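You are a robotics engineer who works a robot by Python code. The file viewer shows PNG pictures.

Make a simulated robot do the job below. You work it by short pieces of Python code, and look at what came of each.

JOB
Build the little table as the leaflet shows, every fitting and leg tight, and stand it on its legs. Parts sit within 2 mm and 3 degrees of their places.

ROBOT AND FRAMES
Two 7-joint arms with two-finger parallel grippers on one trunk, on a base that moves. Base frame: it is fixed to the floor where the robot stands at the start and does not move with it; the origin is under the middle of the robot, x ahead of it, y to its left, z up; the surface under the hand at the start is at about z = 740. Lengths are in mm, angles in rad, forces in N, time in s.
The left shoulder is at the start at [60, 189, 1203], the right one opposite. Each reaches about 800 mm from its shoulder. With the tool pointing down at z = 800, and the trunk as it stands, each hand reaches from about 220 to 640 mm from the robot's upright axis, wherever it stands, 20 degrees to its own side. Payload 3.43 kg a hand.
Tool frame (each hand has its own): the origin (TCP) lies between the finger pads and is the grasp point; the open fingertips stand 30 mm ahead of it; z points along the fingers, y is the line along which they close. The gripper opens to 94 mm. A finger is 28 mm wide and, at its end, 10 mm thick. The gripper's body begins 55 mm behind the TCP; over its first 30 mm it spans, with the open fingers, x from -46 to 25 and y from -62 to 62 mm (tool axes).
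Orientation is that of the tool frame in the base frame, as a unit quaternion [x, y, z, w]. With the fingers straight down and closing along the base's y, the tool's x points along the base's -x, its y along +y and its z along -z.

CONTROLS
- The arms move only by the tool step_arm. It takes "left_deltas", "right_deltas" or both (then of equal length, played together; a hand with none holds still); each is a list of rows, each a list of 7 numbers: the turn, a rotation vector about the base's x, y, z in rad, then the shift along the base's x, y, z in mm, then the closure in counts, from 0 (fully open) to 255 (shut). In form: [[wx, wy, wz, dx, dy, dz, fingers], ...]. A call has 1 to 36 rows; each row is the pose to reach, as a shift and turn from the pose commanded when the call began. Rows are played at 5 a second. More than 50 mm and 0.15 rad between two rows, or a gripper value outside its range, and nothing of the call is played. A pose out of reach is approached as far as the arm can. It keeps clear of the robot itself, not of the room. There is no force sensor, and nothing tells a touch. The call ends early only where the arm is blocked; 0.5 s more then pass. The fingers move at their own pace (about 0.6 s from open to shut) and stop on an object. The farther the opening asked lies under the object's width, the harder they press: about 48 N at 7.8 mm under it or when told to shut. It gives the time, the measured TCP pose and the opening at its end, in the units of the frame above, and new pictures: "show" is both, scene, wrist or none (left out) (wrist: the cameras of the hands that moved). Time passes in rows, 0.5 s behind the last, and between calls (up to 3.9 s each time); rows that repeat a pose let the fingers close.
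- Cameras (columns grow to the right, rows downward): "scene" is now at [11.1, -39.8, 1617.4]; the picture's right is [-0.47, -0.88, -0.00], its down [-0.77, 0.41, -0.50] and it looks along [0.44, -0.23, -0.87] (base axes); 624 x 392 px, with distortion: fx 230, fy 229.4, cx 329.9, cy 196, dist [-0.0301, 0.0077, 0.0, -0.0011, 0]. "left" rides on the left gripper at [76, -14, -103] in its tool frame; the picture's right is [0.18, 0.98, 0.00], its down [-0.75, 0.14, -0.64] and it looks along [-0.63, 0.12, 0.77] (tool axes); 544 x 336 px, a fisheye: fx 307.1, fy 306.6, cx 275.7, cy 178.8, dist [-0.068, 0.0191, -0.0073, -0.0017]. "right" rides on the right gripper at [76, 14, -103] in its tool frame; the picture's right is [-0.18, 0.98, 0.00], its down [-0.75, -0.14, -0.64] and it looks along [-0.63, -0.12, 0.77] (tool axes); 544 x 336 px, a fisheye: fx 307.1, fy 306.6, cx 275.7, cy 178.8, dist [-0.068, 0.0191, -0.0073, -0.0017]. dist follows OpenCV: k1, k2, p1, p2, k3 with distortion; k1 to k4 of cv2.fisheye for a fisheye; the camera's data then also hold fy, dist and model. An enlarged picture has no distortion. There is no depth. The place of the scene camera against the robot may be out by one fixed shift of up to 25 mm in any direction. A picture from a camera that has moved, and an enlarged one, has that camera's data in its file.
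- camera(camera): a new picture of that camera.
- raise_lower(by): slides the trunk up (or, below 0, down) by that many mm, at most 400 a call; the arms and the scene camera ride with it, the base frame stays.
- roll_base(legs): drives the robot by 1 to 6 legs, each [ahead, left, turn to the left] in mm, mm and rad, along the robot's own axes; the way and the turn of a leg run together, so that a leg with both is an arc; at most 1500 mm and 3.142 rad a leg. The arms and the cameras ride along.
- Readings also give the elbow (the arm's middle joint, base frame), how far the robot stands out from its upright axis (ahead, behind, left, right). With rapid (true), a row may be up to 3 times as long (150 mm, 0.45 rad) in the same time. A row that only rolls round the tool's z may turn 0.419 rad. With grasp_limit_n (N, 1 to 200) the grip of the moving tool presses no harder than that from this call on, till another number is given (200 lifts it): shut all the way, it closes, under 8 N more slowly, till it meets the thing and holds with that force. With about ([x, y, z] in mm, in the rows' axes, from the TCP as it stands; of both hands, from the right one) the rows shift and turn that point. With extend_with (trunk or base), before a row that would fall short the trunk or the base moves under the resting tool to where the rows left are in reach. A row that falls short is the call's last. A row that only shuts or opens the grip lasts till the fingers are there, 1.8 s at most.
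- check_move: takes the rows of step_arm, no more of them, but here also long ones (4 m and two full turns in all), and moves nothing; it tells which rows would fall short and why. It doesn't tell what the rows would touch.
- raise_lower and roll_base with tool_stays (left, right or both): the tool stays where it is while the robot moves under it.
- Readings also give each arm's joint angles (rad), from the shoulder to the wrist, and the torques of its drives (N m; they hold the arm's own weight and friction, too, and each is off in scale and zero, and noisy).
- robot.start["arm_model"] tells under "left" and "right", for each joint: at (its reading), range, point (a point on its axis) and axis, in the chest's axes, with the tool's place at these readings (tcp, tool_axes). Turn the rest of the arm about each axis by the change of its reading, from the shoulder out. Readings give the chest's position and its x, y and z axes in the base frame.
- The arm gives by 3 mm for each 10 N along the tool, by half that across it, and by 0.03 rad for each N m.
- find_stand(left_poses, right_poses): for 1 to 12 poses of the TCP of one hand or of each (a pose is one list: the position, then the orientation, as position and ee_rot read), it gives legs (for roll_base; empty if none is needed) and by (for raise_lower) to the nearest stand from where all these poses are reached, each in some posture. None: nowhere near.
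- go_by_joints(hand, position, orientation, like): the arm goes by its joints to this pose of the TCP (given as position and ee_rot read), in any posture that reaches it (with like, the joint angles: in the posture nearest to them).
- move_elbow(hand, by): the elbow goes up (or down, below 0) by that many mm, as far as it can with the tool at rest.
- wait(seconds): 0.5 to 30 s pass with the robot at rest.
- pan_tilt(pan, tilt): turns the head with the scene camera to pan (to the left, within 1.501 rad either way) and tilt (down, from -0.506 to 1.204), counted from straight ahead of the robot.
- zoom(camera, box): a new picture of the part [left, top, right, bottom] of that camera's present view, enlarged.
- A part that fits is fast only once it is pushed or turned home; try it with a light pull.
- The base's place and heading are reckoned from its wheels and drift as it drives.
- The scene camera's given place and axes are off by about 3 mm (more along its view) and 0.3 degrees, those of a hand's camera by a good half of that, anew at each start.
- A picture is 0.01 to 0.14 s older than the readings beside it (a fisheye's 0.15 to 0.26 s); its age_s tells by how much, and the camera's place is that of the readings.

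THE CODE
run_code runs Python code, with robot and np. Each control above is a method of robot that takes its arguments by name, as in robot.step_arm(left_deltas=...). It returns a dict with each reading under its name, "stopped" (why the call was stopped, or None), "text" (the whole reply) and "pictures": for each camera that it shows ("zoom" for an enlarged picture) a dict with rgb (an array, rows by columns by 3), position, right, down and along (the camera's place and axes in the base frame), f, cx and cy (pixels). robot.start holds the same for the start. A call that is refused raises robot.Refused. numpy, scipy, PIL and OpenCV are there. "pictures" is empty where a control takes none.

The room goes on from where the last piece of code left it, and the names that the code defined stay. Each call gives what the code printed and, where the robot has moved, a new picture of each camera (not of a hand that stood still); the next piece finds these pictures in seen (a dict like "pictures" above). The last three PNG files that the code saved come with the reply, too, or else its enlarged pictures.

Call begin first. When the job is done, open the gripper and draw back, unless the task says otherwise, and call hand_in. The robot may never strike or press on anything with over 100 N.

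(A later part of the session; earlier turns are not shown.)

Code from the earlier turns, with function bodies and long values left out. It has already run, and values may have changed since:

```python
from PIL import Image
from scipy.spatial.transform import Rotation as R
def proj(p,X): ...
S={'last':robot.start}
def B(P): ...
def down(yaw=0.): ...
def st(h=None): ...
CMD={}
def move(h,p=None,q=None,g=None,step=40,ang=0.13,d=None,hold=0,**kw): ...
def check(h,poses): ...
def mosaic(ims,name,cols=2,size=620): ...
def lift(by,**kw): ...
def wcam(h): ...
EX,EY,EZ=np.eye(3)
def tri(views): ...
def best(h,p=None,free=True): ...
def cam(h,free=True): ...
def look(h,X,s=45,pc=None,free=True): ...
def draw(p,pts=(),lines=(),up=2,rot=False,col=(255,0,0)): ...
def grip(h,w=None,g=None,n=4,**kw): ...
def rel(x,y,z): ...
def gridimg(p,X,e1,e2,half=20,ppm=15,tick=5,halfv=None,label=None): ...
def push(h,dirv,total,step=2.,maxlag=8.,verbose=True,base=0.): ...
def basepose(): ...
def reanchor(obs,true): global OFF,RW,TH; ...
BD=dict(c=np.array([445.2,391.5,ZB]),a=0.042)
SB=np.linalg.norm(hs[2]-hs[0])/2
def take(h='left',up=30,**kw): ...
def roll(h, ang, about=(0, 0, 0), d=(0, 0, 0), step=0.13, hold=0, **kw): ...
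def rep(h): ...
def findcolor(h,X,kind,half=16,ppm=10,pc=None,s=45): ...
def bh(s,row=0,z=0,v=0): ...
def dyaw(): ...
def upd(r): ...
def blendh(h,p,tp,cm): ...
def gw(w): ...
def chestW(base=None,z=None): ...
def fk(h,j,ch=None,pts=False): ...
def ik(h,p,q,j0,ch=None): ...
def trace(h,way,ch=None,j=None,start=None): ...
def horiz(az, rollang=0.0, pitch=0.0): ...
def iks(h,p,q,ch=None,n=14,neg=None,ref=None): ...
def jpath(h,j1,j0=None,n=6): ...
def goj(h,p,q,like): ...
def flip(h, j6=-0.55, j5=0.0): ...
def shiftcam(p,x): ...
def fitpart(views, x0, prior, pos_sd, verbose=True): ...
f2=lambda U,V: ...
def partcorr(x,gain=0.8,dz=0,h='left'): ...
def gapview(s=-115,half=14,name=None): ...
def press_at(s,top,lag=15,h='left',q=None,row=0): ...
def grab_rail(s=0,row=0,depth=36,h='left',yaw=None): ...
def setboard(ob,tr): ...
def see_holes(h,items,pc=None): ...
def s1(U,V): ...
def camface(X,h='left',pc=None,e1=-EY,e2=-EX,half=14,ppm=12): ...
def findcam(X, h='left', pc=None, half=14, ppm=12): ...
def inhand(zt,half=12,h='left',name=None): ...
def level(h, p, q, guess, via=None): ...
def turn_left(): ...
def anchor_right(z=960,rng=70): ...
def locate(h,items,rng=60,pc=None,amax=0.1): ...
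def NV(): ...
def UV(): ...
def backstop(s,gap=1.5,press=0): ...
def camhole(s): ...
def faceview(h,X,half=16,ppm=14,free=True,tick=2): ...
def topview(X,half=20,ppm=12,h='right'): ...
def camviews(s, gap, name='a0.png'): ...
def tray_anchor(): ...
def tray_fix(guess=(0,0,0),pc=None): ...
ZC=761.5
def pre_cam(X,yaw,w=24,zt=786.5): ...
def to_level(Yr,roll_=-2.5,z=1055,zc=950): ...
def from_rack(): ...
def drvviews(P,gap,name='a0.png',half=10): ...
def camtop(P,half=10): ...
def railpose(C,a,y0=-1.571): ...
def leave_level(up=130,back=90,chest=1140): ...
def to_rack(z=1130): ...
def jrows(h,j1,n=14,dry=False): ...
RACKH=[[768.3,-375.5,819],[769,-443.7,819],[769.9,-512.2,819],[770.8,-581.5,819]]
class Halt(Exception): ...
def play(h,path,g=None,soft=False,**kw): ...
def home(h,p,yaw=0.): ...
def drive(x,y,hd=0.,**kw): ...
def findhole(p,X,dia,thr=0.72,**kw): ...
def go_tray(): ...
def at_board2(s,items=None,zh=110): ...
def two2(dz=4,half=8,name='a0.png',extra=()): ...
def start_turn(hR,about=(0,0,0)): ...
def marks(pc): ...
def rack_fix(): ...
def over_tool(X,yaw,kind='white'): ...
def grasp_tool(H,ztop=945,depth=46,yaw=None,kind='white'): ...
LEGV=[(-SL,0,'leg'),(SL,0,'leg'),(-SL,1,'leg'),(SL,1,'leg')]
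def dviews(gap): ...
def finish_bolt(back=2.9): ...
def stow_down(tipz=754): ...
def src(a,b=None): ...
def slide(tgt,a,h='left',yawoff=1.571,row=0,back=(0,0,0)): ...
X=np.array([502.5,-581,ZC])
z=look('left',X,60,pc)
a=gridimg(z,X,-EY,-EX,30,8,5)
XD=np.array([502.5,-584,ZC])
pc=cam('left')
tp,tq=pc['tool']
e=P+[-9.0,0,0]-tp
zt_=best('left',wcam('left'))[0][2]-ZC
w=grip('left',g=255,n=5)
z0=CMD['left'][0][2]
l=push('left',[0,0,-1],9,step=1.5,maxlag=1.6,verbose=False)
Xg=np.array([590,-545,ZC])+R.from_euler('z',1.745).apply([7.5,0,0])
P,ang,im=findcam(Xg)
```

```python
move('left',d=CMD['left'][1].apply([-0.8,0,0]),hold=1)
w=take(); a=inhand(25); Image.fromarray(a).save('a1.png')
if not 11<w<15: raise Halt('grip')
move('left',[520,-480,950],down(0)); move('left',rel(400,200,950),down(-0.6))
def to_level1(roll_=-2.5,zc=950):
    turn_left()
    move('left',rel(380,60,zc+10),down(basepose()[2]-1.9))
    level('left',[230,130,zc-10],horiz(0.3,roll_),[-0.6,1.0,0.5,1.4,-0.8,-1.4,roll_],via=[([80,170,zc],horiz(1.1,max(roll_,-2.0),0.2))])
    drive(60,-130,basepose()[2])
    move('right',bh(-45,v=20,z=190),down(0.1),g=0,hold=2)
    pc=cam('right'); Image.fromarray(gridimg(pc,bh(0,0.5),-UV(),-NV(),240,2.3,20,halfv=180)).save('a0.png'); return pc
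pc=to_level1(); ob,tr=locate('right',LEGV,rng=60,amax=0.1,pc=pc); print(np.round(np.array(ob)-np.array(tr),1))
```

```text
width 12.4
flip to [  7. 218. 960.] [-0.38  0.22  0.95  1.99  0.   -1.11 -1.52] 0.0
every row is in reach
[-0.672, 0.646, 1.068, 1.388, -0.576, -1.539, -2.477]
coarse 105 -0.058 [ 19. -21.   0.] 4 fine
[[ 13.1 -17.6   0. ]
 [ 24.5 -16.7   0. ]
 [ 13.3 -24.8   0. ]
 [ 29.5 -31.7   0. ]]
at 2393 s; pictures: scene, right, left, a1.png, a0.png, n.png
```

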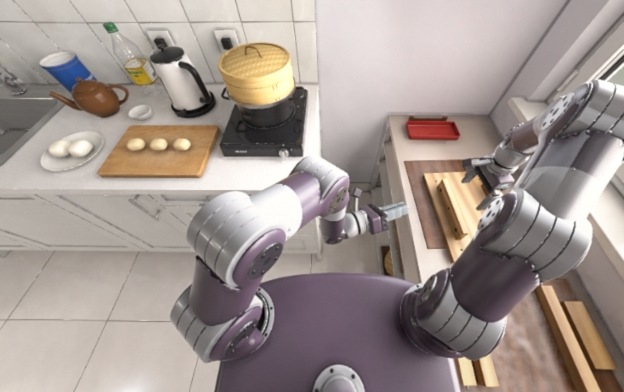

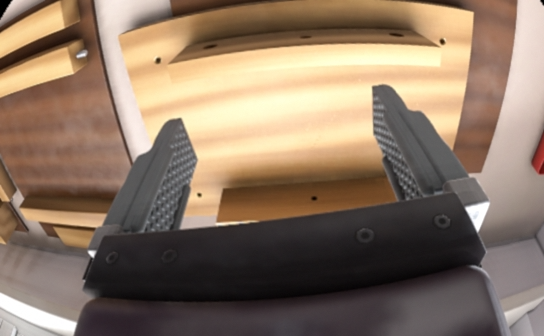

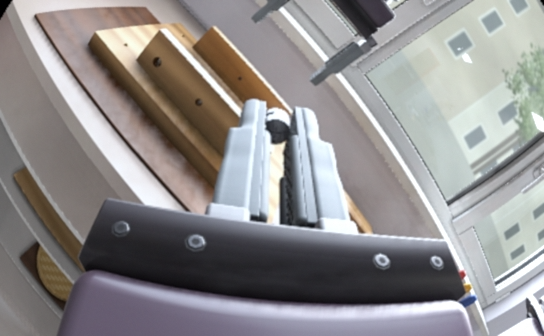

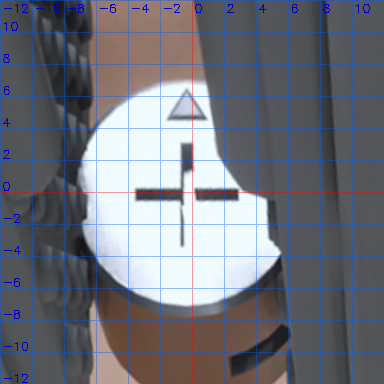

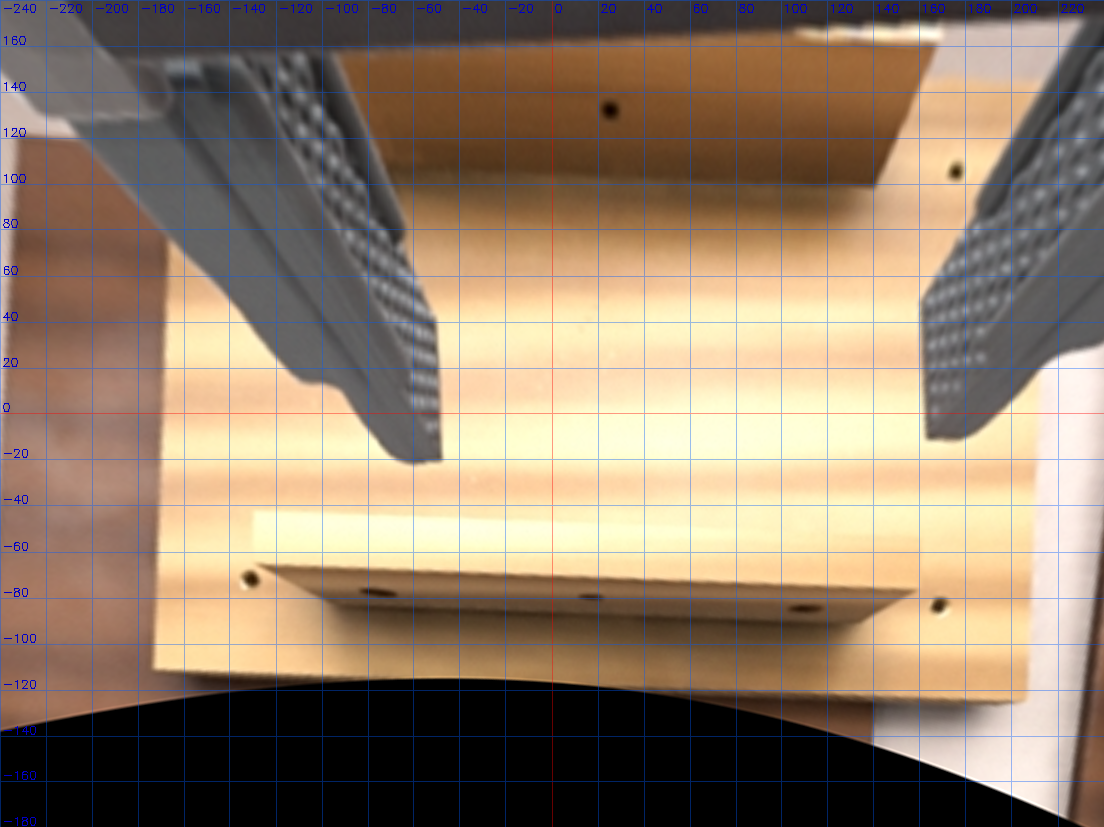

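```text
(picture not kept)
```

```python
reanchor(ob[:3],tr[:3])
def to_level2(Yr,z=1055):
    move('right',[600,200,1000],down(0.1)); move('left',d=[0,0,40])
    drive(110,Yr,1.571); lift(z-S['last']['chest position'][2])
    move('right',bh(-25,v=25,z=160),down(0.1),hold=2)
    ob,tr=see_holes('right',LEGV[:3]); print(np.round(np.array(ob)-np.array(tr),1))
    if len(ob)<2: raise Halt('holes')
    reanchor(ob,tr)
to_level2(-20)
backstop(SB)
qC=horiz(BD['a'],3.1416)
way=[(camhole(SB)-NV()*130+[0,0,40],horiz(BD['a'],-2.9)),(camhole(SB)-NV()*(37.5+9),qC)]
print(check('left',way))
for p,q in way: move('left',p,q,hold=2)
CAMXY=[0.15,0.35]; CAMZ=37.5
camviews(SB,9); st()
```

```text
reanchor: angle 0.0385 shift [-17.   19.7] res 0.21 base [  58.25 -132.4     1.58]
[[-1.2  2.7  0. ]
 [-1.8 -2.2  0. ]
 [-2.1  2.8  0. ]]
reanchor: angle -0.0051 shift [ 1.7 -1.1] res 2.95 base [106.63 -15.4    1.57]
every row is in reach
left p [432.1 396.  791.4] x [-0.0, 0.0, 1.0] z [0.998, 0.062, -0.0] grip 12.4 j [-0.737, 1.292, 0.66, 0.658, -0.843, -1.199, -2.758]
right p [510.5 402.1 804. ] x [-0.998, -0.063, 0.006] z [-0.006, -0.002, -1.0] grip 0.3 j [0.532, 0.703, 0.311, 1.632, 0.003, 0.496, 0.969]
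base [106.633, -15.396, 1.566] chest z 1056.7 out [473.0, 263.0, 279.0, 453.0] t 2408.2 stopped None
at 2408 s; pictures: scene, right, left, a0.png
```

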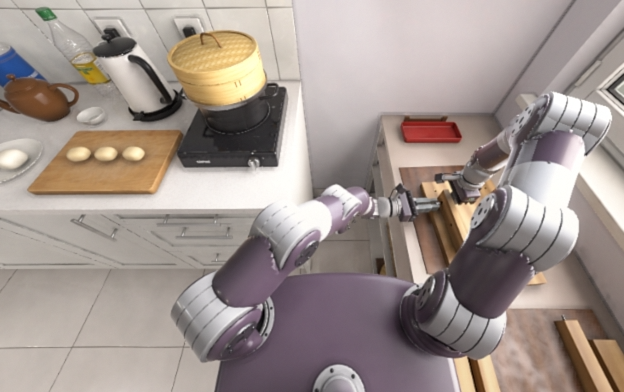

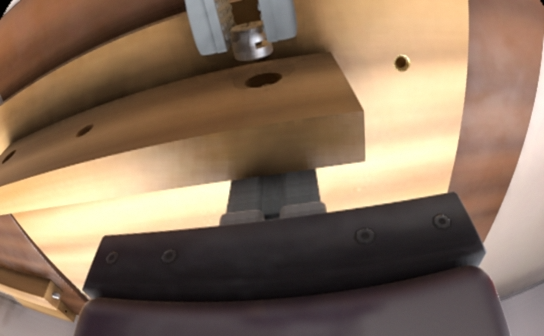

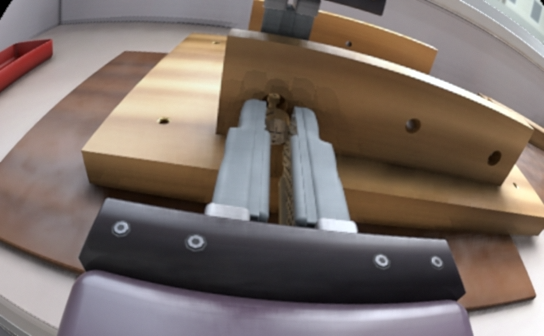

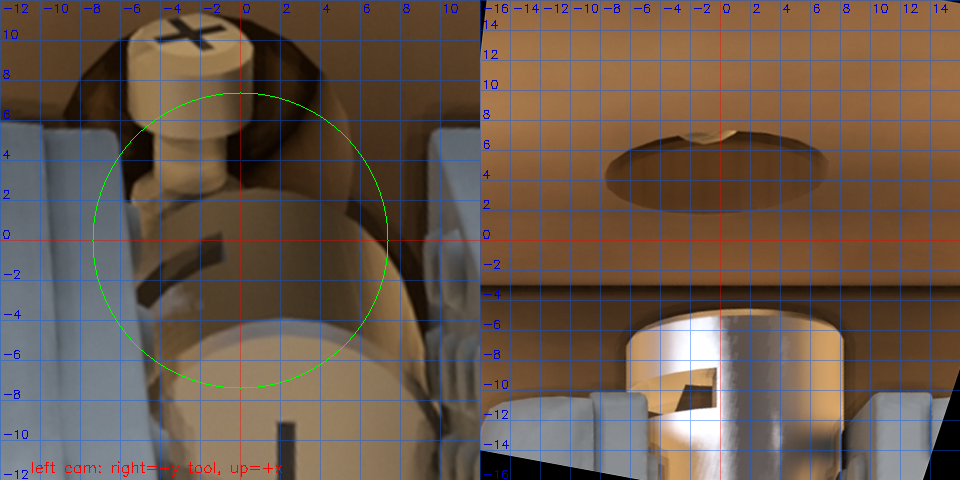

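```python
move('left',d=NV()*7.5+UV()*1.2+EZ*2.3,step=4,hold=2)
camviews(SB,3.5); rep('left')
```

```text
p [441.2 398.7 795.1] err [ 3.4  0.  -2.4] rot(tool) [ 2. -0.  1.] j7 -2.738 tq7 -0.05 w 12.4
at 2409 s; pictures: scene, left, a0.png
```

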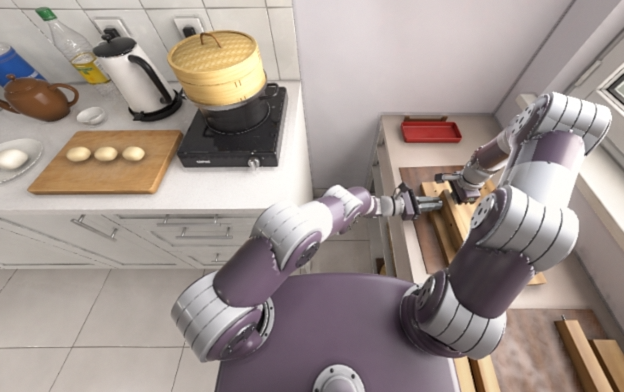

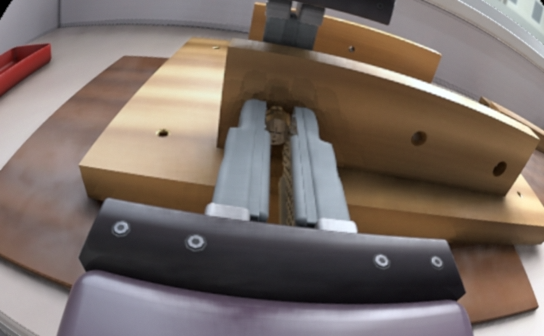

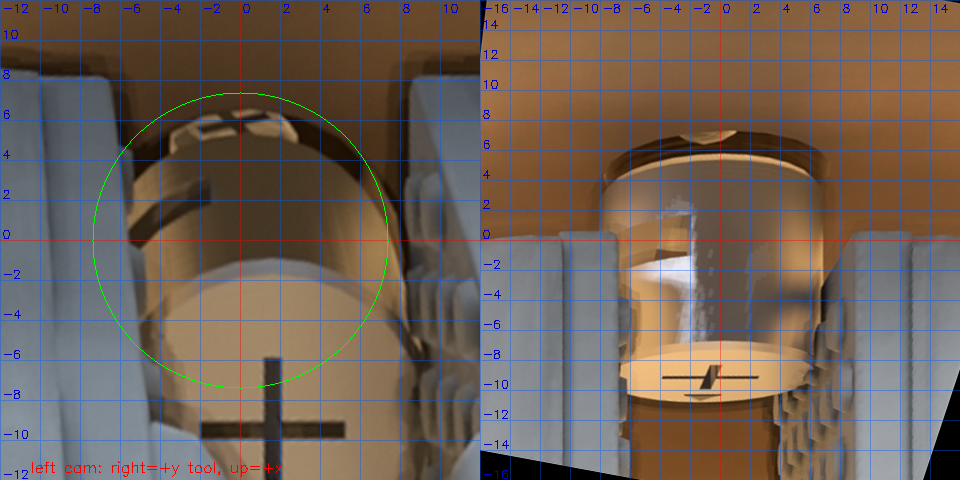

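```python
move('left',d=-UV()*0.15+EZ*0.2)
l=push('left',NV(),10.5,step=1.5,maxlag=2.0)
camviews(SB,-6.0)
```

```text
cmd [439.3 398.6 797.7] lag -1.6 err [ 1.5  1.  -3.8] rot [ 1.  0. -1.] tq [-0.69, -13.03, -10.42, -3.99] 12.4
cmd [440.8 398.7 797.7] lag -1.9 err [ 1.9 -0.5 -4.3] rot [3. 1. 1.] tq [-0.55, -13.71, -9.65, -3.36] 12.4
cmd [442.3 398.8 797.7] lag -1.3 err [ 1.3 -0.  -3. ] rot [ 2. -2. -1.] tq [0.3, -12.71, -9.57, -3.52] 12.4
cmd [443.8 398.8 797.7] lag -0.2 err [ 0.2 -0.2 -2.9] rot [ 1. -3.  1.] tq [-1.17, -12.75, -9.95, -3.44] 12.4
cmd [445.3 398.9 797.7] lag -2.3 err [ 2.4 -0.9 -3.4] rot [ 2. -1. -4.] tq [0.44, -13.14, -10.25, -3.81] 12.4
cmd [446.8 399.  797.7] lag -1.3 err [ 1.3 -0.9 -3.4] rot [0. 0. 1.] tq [-1.22, -13.04, -10.35, -4.01] 12.4
cmd [448.3 399.1 797.7] lag 0.2 err [-0.2 -1.  -3.4] rot [ 2. -2. -1.] tq [-4.17, -13.61, -11.0, -4.26] 12.4
at 2413 s; pictures: scene, left, a0.png
```

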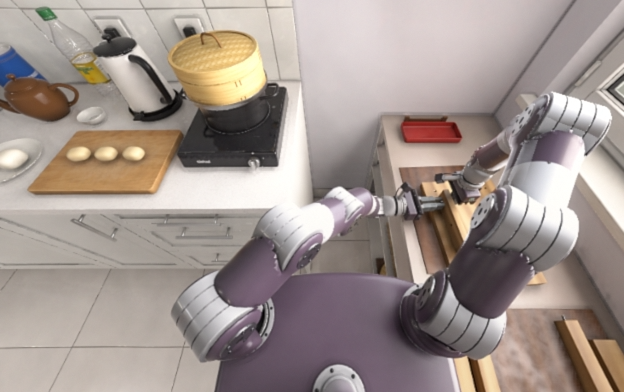

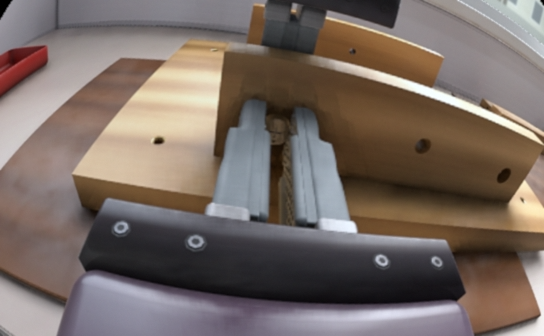

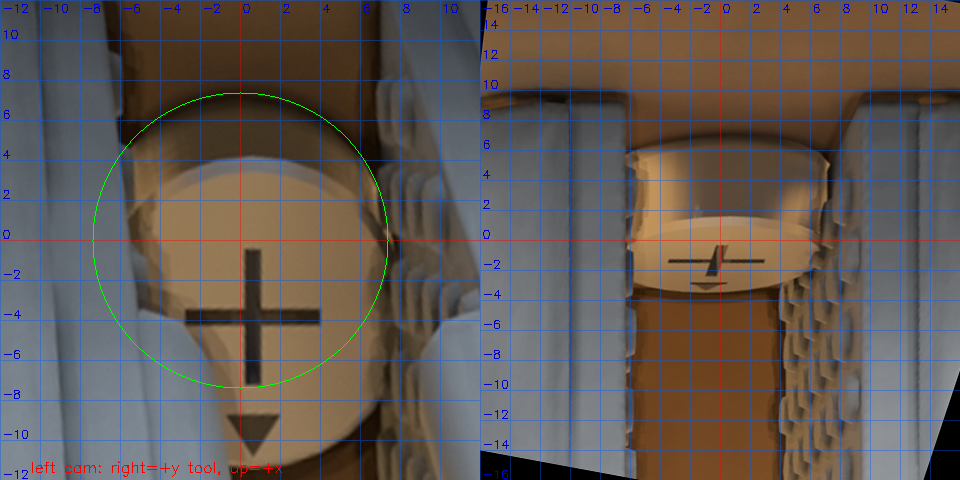

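```python
def flush_cam(s):
    move('left',d=-NV()*1.7); grip('left',19.5); move('left',d=-NV()*13,step=5)
    grip('left',g=255)
    l=push('left',NV(),21,step=1.5,maxlag=4.0,verbose=False); print(np.round(l,1))
    move('left',d=-NV()*42,step=8,hold=1)
    a,z=faceview('left',camhole(s),half=12,ppm=16); b_,z2=topview(camhole(s)-NV()*4,half=16,ppm=12)
    mosaic([a,b_],'a0.png',2,384)
flush_cam(SB)
```

```text
[-3.3 -2.  -2.9 -2.7 -2.4  0.  -0.7 -1.2  0.2  1.7  3.2  4. ]
at 2424 s; pictures: scene, left, a0.png
```

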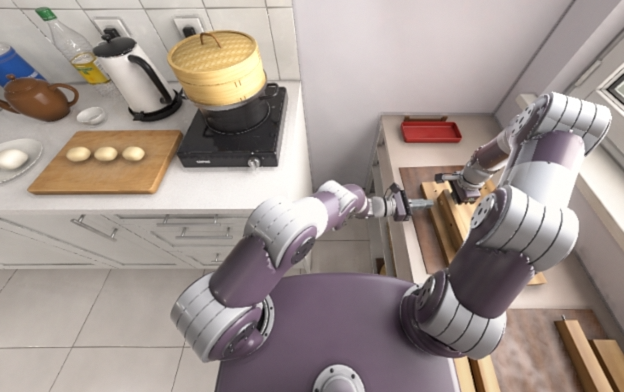

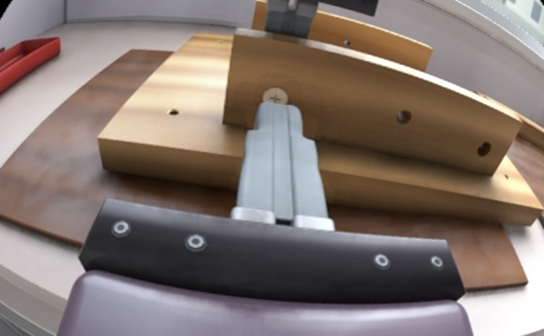

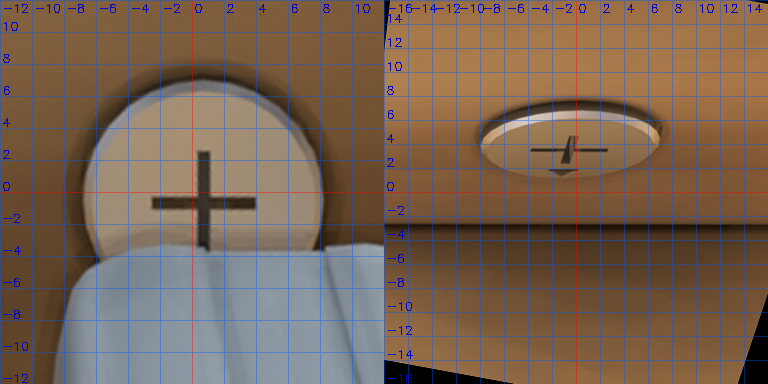

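```python
def unflip(h,tgt,yaw):
    b=basepose(); j=np.array(S['last'][h+'_joint angles']); j1=j.copy(); j1[4]=0; j1[5]=-0.45; j1[6]=j[6]+j[4]*0.6
    if not jrows(h,j1,n=10): raise Halt('jrows')
    j=np.array(S['last'][h+'_joint angles']); j1=j.copy(); j1[5]=0.35; j1[4]=0
    p,q=fk(h,j1); p=p+[0,0,45]; j2,e=ik(h,p,q,j1); goj(h,p,q,j2)
    move(h,tgt,down(yaw)); print(S['last'][h+'_joint angles'])
def leave_level(up=130,back=70,chest=1140):
    move('right',d=NV()*8); move('right',d=[0,0,up],g=255)
    if back: P=CMD['left'][0]; move('left',P-NV()*back+[0,0,30]); 
    lift(1160-S['last']['chest position'][2])
    move('right',rel(200,-420,1020),down(basepose()[2]-0.8))
    drive(20,-360,basepose()[2]); hd=basepose()[2]
    move('left',rel(350,-100,980),horiz(hd-1.07,-2.3)); move('left',rel(420,30,980),horiz(hd-0.37,-1.5,0.3))
    try: home('left',rel(400,200,980),yaw=hd)
    except robot.Refused as ex:
        print('refused',ex); unflip('left',rel(400,200,980),hd)
    if abs(chest-S['last']['chest position'][2])>25: lift(chest-S['last']['chest position'][2])
    drive(20,-360,0)
leave_level()
move('right',rel(170,-440,980),down(-0.7)); drive(70,-700,0)
move('left',[470,-430,880],down(0),g=0,hold=2); pc=tray_anchor(); tray_fix((3,3,0),pc)
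XC=np.array([674.3,-609,ZC])
move('left',[640,-595,840],down(0.3),hold=2)
P,ang,im=findcam(XC); print(P,ang); Image.fromarray(im).save('a1.png'); st()
```

```text
left [0.047, 0.304, 0.476, 1.869, 0.005, 0.492, -0.051]
2 tray holes
reanchor: angle -0.0312 shift [  3.6 -16.3] res 0.02 base [  63.06 -701.95   -0.03]
[ 672.17 -612.38  761.5 ] 0.977384381116825
left p [ 639.9 -595.5  841.9] x [-0.955, -0.295, -0.002] z [0.002, 0.001, -1.0] grip 93.8 j [-0.122, 1.084, 0.253, 1.042, -0.002, 0.761, 0.454]
right p [  220.5 -1149.2   978.4] x [-0.717, 0.697, -0.003] z [0.002, -0.002, -1.0] grip 0.3 j [1.157, 0.082, 0.483, 2.136, 0.0, 0.436, -0.417]
base [63.062, -701.947, -0.032] chest z 1141.4 out [621.0, 265.0, 263.0, 493.0] t 2452.4 stopped None
at 2452 s; pictures: scene, right, left, a0.png, a1.png
```

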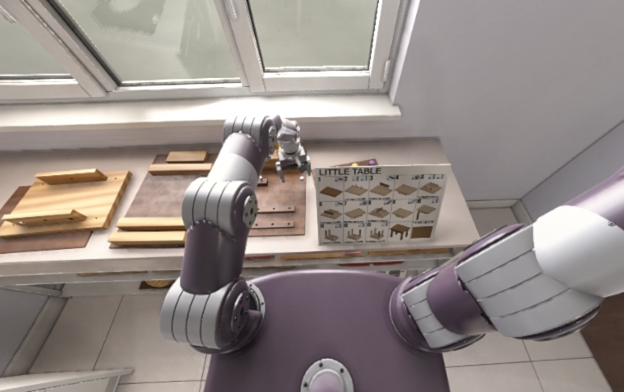

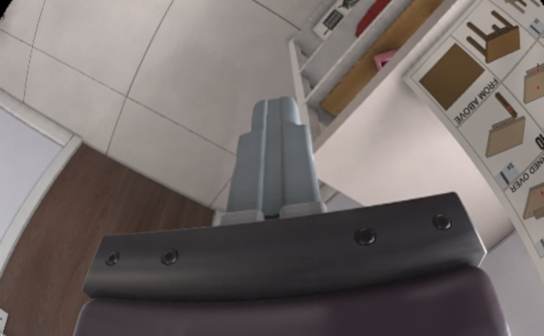

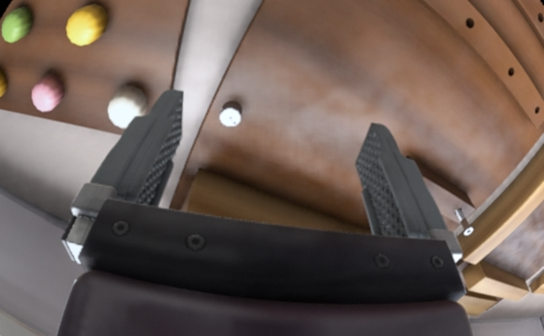

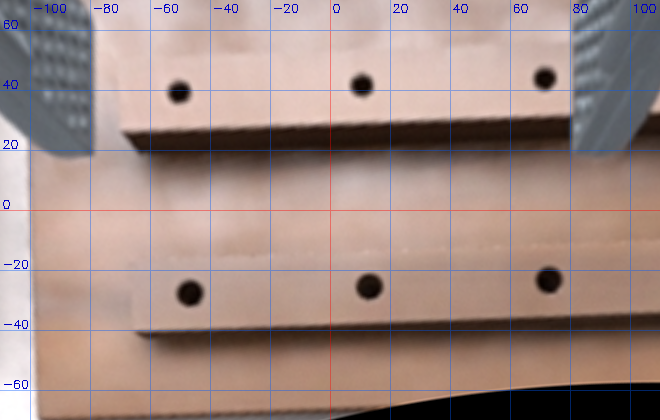

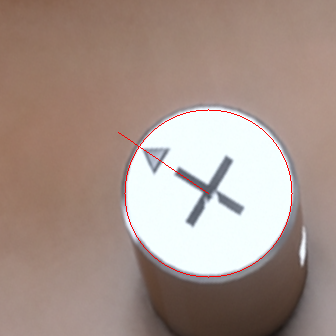

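```python
print(check('left',[([P[0]-10,P[1]+10,850],down(ang)),([P[0],P[1],786.5],down(ang))]))
zt=pre_cam(P,ang)
```

```text
every row is in reach
p [ 672.4 -613.7  786.7] err [ 0.2 -1.3  0.2] rot(tool) [-2. -2.  0.] j7 1.152 tq7 0.03 w 23.8
cam top in tool z 25.08964621186044
at 2457 s; pictures: scene, left, a0.png
```

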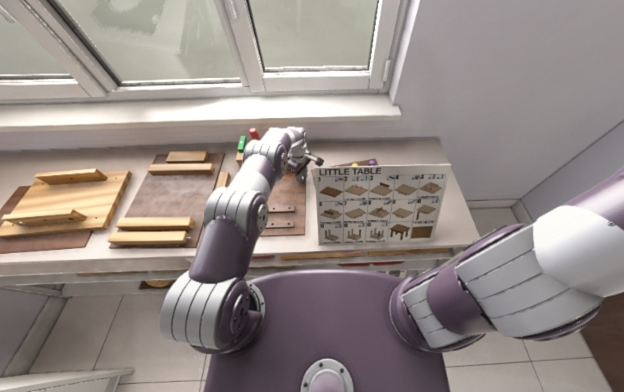

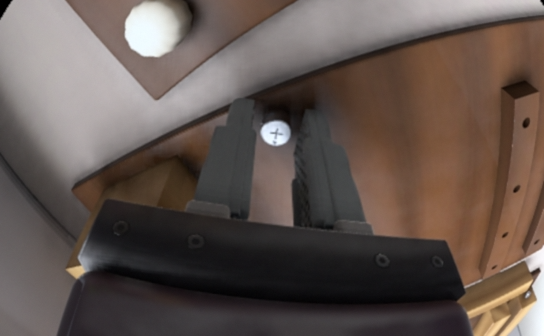

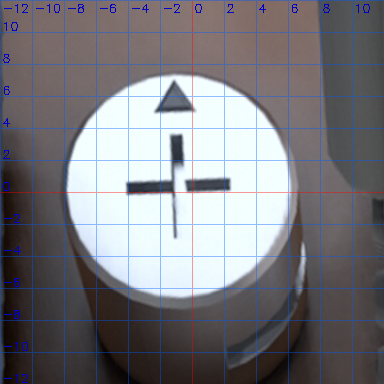

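```python
roll('left',-0.04,d=CMD['left'][1].apply([-0.5,0.5,0]),hold=1)
w=take(); a=inhand(25); Image.fromarray(a).save('a1.png')
if not 11<w<15: raise Halt('grip')
move('left',[600,-540,930],down(0.5)); move('left',[520,-480,950],down(0)); move('left',rel(400,200,950),down(-0.6))
pc=to_level1(); ob,tr=locate('right',LEGV[:3],rng=60,amax=0.1,pc=pc); d_=np.array(ob)-np.array(tr); print(np.round(d_,1))
```

```text
width 12.5
flip to [ 18. 222. 960.] [-0.39  0.3   0.83  2.04  0.01 -1.11 -1.53] 0.0
every row is in reach
[-0.656, 0.709, 0.99, 1.45, -0.569, -1.574, -2.499]
coarse 105 -0.046 [ 14.5 -11.5   0. ] 3 fine
[[ 13.  -10.    0. ]
 [ 21.  -10.    0. ]
 [ 12.6 -14.9   0. ]]
at 2487 s; pictures: scene, right, left, a1.png, a0.png, n.png
```

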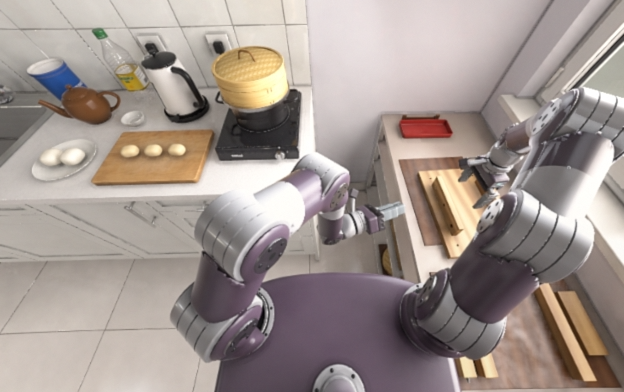

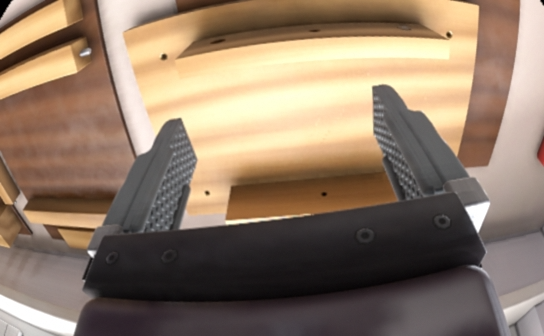

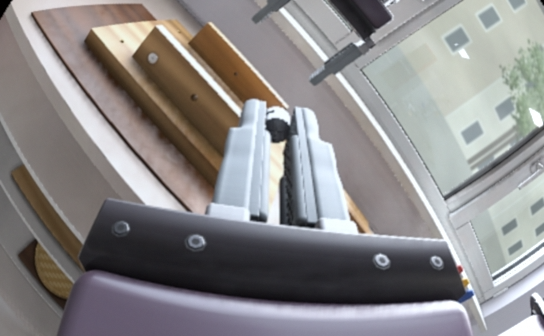

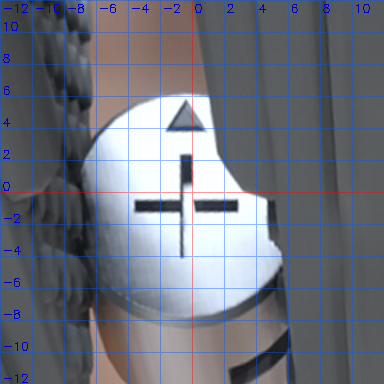

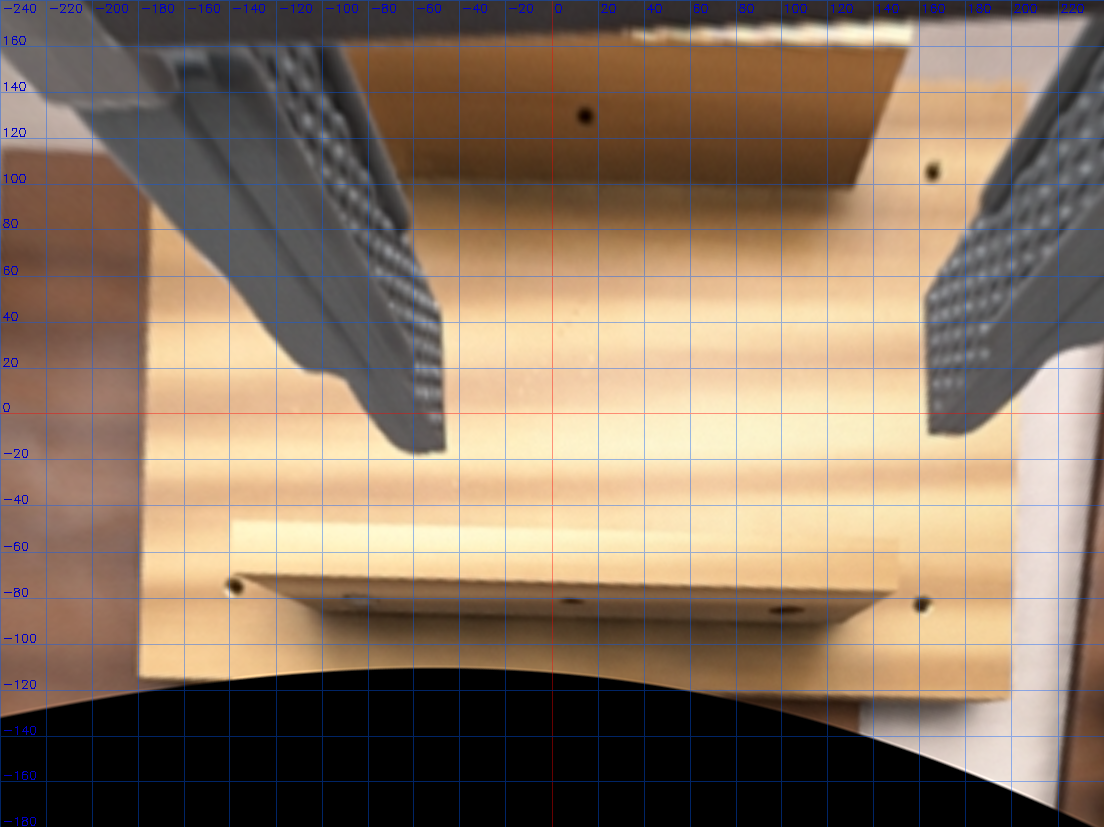

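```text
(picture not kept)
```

```python
reanchor(ob,tr)
def to_level2(Yr,z=1055):
    move('right',[600,200,1000],down(0.1)); move('left',d=[0,0,40])
    drive(110,Yr,1.571); lift(z-S['last']['chest position'][2])
    move('right',bh(-35,v=10,z=150),down(0.1),hold=2,soft=True)
    ob,tr=see_holes('right',LEGV[:3]); d_=np.array(ob)-np.array(tr); print(np.round(d_,1))
    if len(ob)<2: raise Halt('holes')
    reanchor(ob,tr)
to_level2(-150)
backstop(-SB)
qC=horiz(BD['a'],3.1416)
way=[(camhole(-SB)-NV()*130+[0,0,40],horiz(BD['a'],-2.9)),(camhole(-SB)-NV()*(37.5+9),qC)]
print(check('left',way))
for p,q in way: move('left',p,q,hold=2)
CAMXY=[0.85,0.35]; CAMZ=37.5
camviews(-SB,9); st()
```

```text
reanchor: angle 0.0268 shift [-15.5  11.6] res 0.43 base [  49.37 -133.27    1.55]
[[1.1 0.9 0. ]
 [0.3 2.1 0. ]]
reanchor: angle -0.0067 shift [-0.7 -1.5] res 0.35 base [ 112.34 -150.3     1.56]
every row is in reach
left p [440.6 224.7 793.9] x [0.0, 0.0, 1.0] z [0.998, 0.065, 0.0] grip 12.5 j [-0.805, 1.23, 0.675, 0.796, -0.747, -1.241, -2.85]
right p [520.3 232.  800.9] x [-0.998, -0.065, -0.002] z [0.002, 0.001, -1.0] grip 0.0 j [0.599, 0.565, 0.508, 1.621, -0.002, 0.445, 0.904]
base [112.337, -150.302, 1.565] chest z 1056.8 out [437.0, 262.0, 280.0, 462.0] t 2500.2 stopped None
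at 2500 s; pictures: scene, right, left, a0.png
```

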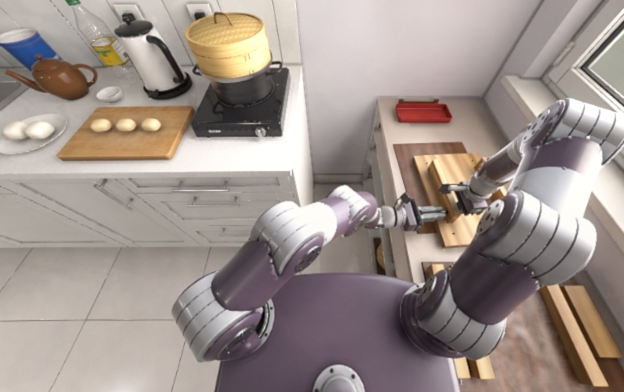

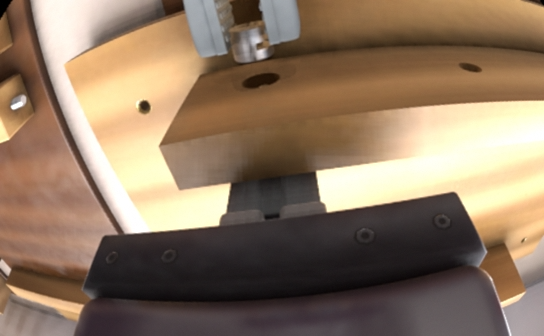

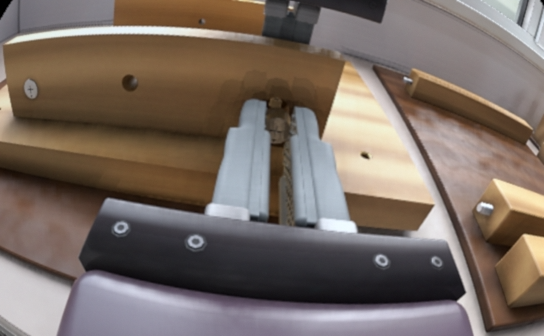

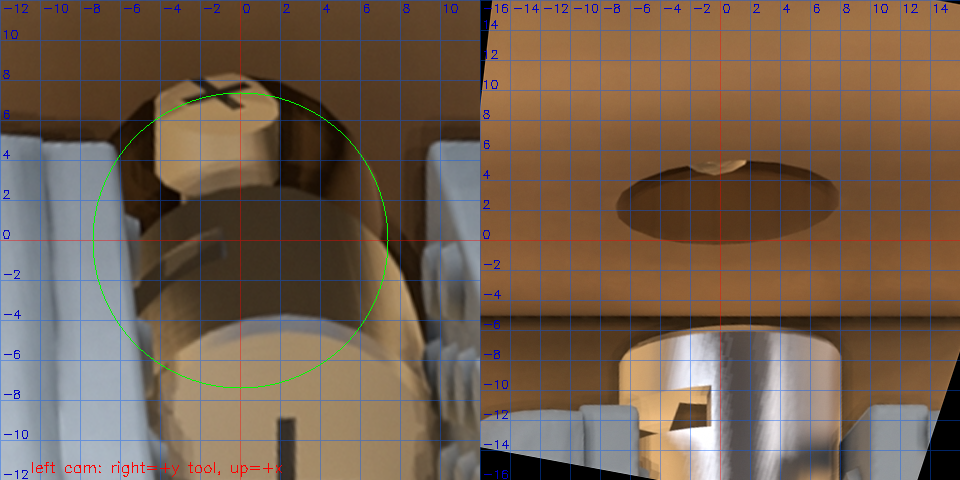

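```python
move('left',d=NV()*8.3+UV()*0.1+EZ*0.3,step=4,hold=2)
camviews(-SB,2); rep('left')
```

```text
p [448.6 228.  793.7] err [-0.5  1.1 -1.8] rot(tool) [4. 0. 0.] j7 -2.834 tq7 0.0 w 12.5
at 2501 s; pictures: scene, left, a0.png
```

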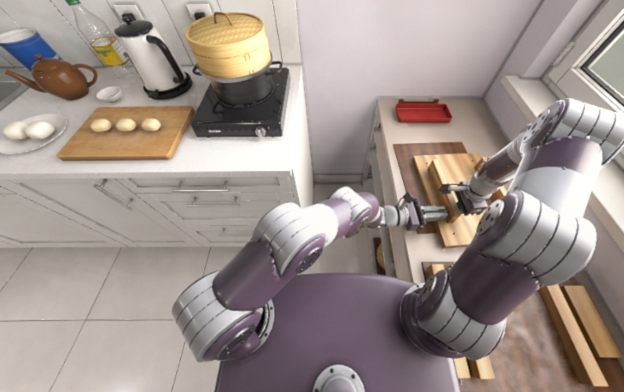

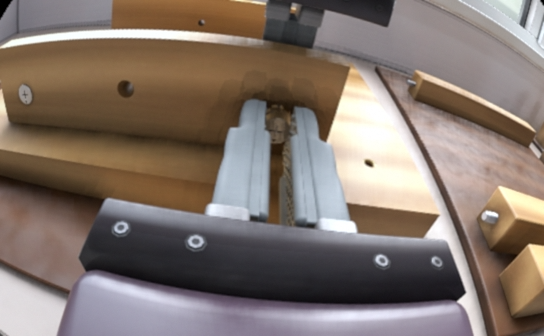

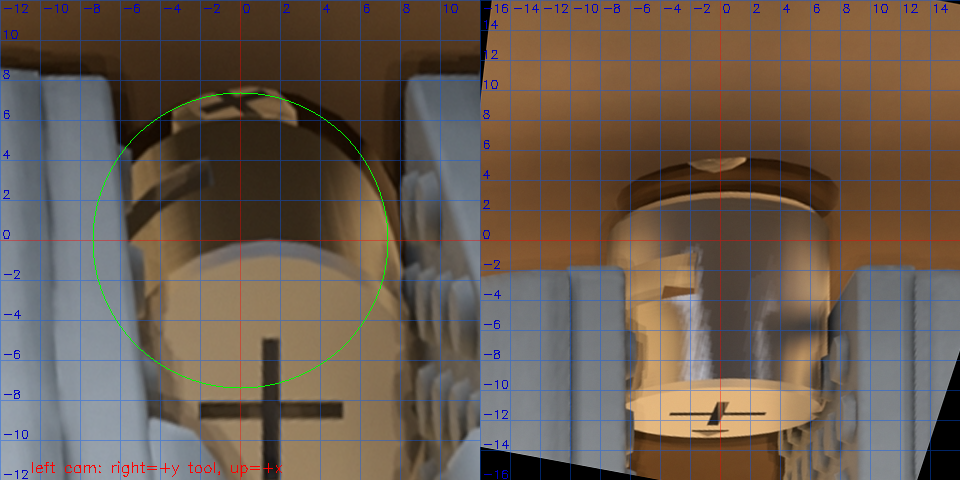

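```python
move('left',d=NV()*1.0-UV()*0.4+EZ*0.3,hold=2)
camviews(-SB,1,name='a1.png')
l=push('left',NV(),10.5,step=1.5,maxlag=2.4)
camviews(-SB,-6.0)
```

```text
cmd [451.6 226.7 795.8] lag 2.2 err [-2.1 -1.5 -1.6] rot [1. 0. 3.] tq [-0.51, -13.37, -10.04, -3.47] 12.5
cmd [453.1 226.8 795.8] lag 0.8 err [-0.8 -0.1 -1.6] rot [0. 0. 4.] tq [-0.83, -13.13, -10.01, -3.63] 12.5
cmd [454.6 226.8 795.8] lag 2.0 err [-1.9 -0.2 -2. ] rot [-1.  4.  4.] tq [-2.07, -14.18, -11.69, -4.25] 12.5
cmd [456.1 226.9 795.8] lag 1.6 err [-1.6  0.4 -2. ] rot [-2.  2.  3.] tq [-2.15, -14.49, -11.69, -4.44] 12.5
cmd [457.6 227.  795.8] lag 1.7 err [-1.6 -1.5 -1.7] rot [-2.  2.  3.] tq [-1.56, -13.34, -10.84, -3.96] 12.5
cmd [459.1 227.1 795.8] lag 2.3 err [-2.3 -0.5 -2.3] rot [-0.  1.  4.] tq [-2.49, -14.47, -11.29, -4.1] 12.5
cmd [460.6 227.2 795.8] lag 3.7 err [-3.7 -0.6 -2.3] rot [-2.  1.  3.] tq [-4.61, -14.68, -12.38, -4.55] 12.5
at 2506 s; pictures: scene, left, a1.png, a0.png
```

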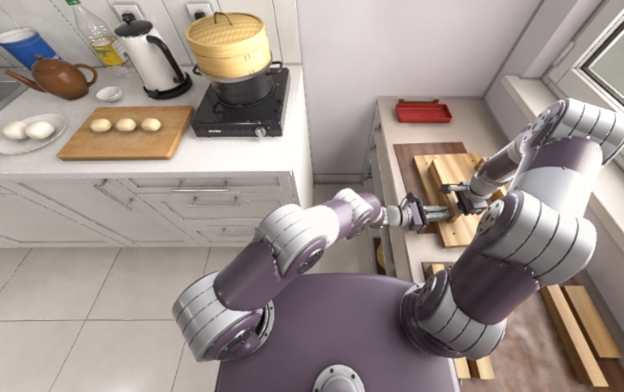

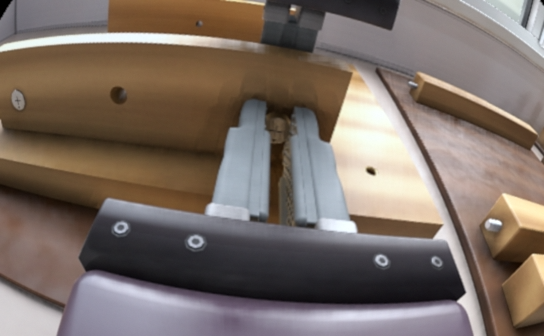

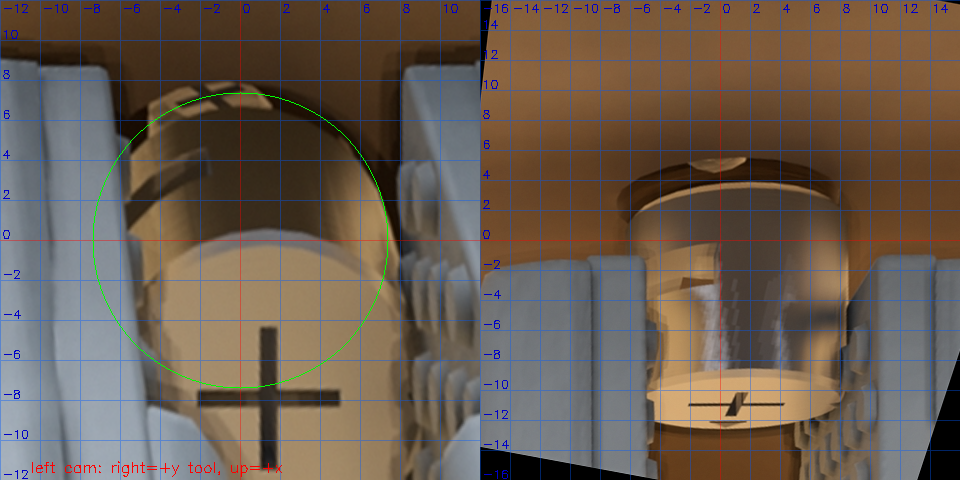

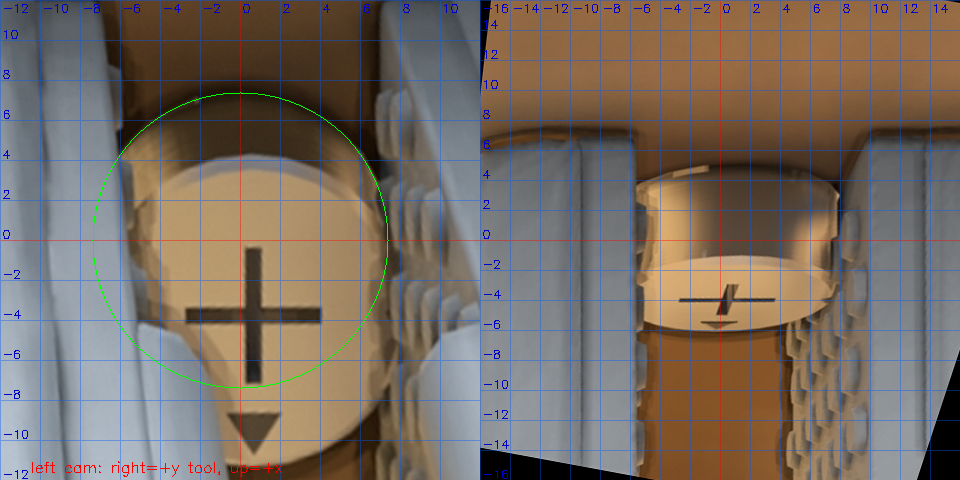

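```python
flush_cam(-SB)
move('left',d=-NV()*45+EZ*20)
move('right',d=NV()*8); move('right',d=[0,0,110])
slide([549,317],0.2,h='right')
move('right',bh(-35,v=10,z=150),down(0.2),g=0,hold=2,soft=True)
ob,tr=see_holes('right',LEGV[:3]); print(np.round(np.array(ob)-np.array(tr),1))
if len(ob)>=2: setboard(ob,tr)
```

```text
[1.2 0.7 0.4 1.8 2.  1.3 2.5 2.3 3.5 4.9]
width 21.6
p [490.5 314.4 824.9] err [-0.6 -0.6 -0.3] rot(tool) [-4. -0. -1.] j7 -0.508 tq7 -0.09 w 21.6
p [547.1 316.1 823.9] err [-1.9 -0.9 -1.3] rot(tool) [-5.  4.  6.] j7 -0.744 tq7 -0.41 w 21.7
[[-1.9 -0.6  0. ]
 [-1.5 -2.8  0. ]]
board [546.9 315.8 771.2] 0.1885 res 0.04
at 2533 s; pictures: scene, right, left, a0.png
```

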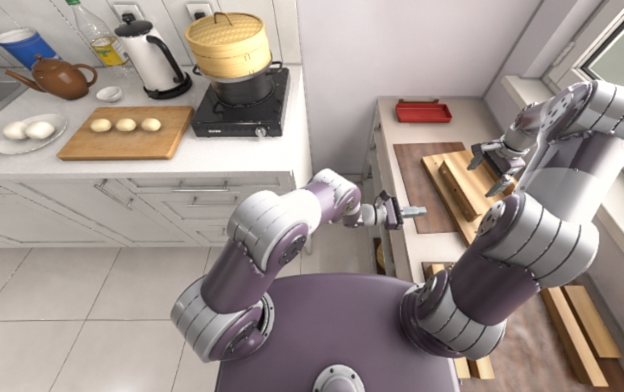

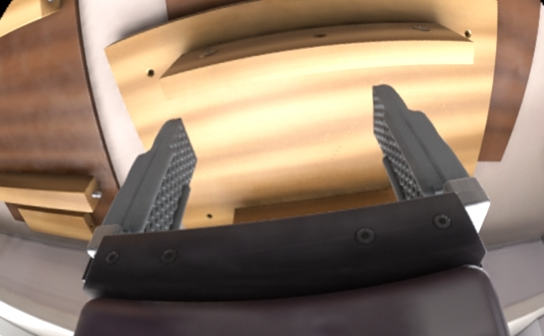

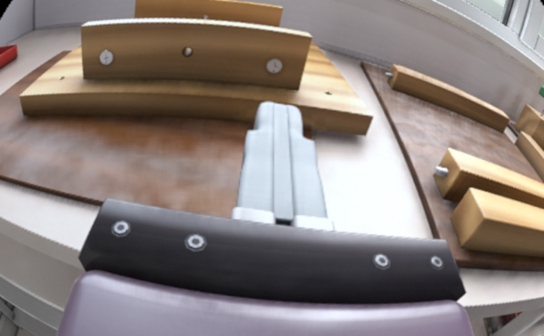

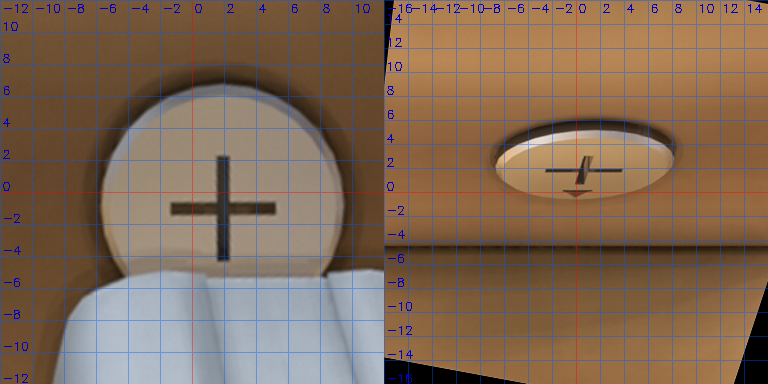

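```python
leave_level(up=30,back=0,chest=1225); grip('left',g=0)
to_rack(1110)
move('left',[735,-445,1085],down(0),hold=2)
rack_fix()
over_tool([769,-440.5,945],1.571)
pc=cam('left'); print(findcolor('left',np.r_[pc['tool'][0][:2],945],'white',pc=pc))
z=look('left',RACKH[1],80,pc); draw(z,[RACKH[1]],rot=True,up=1).save('a0.png')
```

```text
left [0.033, 0.305, 0.443, 1.911, 0.009, 0.482, -0.042]
reanchor: angle -0.0620 shift [ -0.2 -50.8] res 2.44 base [  99.61 -387.66   -1.64]
centre err [2.16 9.42] ang 0.029
centre err [0.14 1.31] ang 0.027
centre err [0.21 0.83] ang 0.027
centre err [-0.29 -0.43] ang 0.026
(array([ 765.78, -432.38,  945.  ]), np.float64(0.02431046028646379))
at 2574 s; pictures: scene, right, left, a0.png
```

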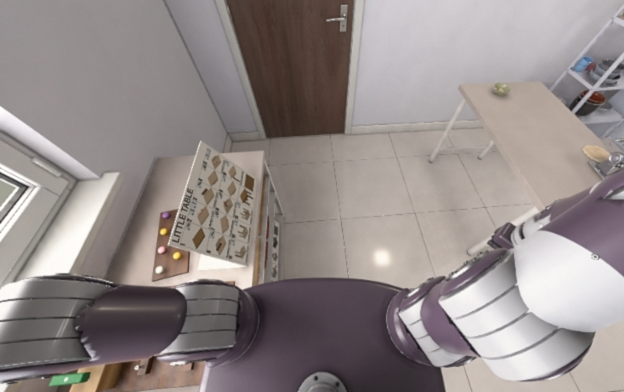

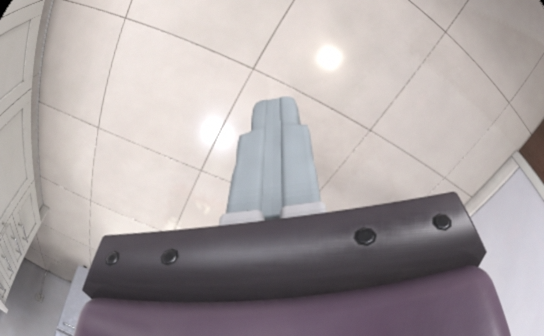

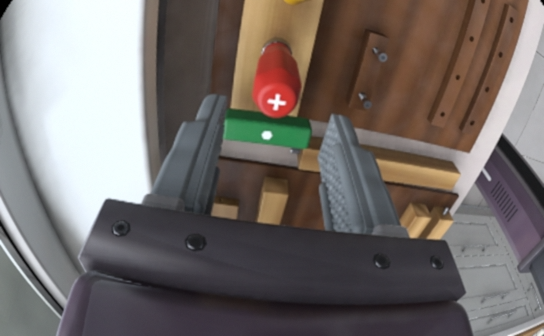

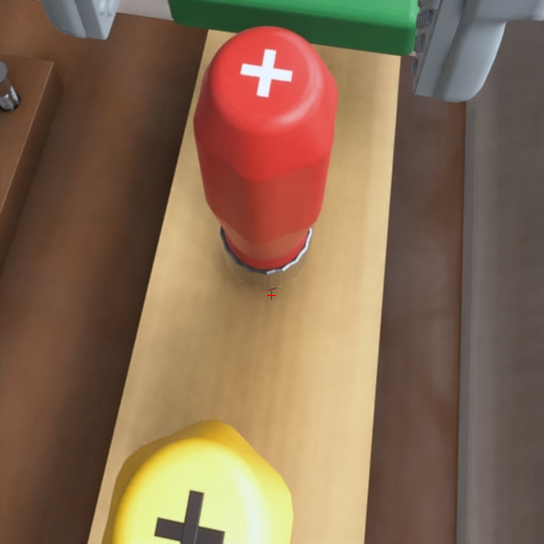

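```python
def tri_top(X,kind='white',yaws=(0.2,1.571)):
    rays=[]
    for y in yaws:
        move('left',[X[0],X[1],1010],down(y),hold=2); pc=cam('left'); P_,a_=findcolor('left',np.array(X,float),kind,pc=pc,half=20,s=55)
        rays.append((pc,proj(pc,P_)[0])); print(y,P_,round(a_,3))
    X,e=tri(rays); print('top',X.round(1),round(e,2)); return X
RTop=tri_top([766,-436,945])
pc=cam('left'); z=look('left',[767,-441,850],60,pc)
Image.fromarray(gridimg(z,[767,-441,853],EX,-EY,30,8,5)).save('a0.png')
```

```text
0.2 [ 766.06 -432.42  945.  ] 0.025
1.571 [ 765.96 -432.57  945.  ] 0.034
top [ 766.  -432.5  945. ] 0.08
at 2580 s; pictures: scene, left, a0.png
```

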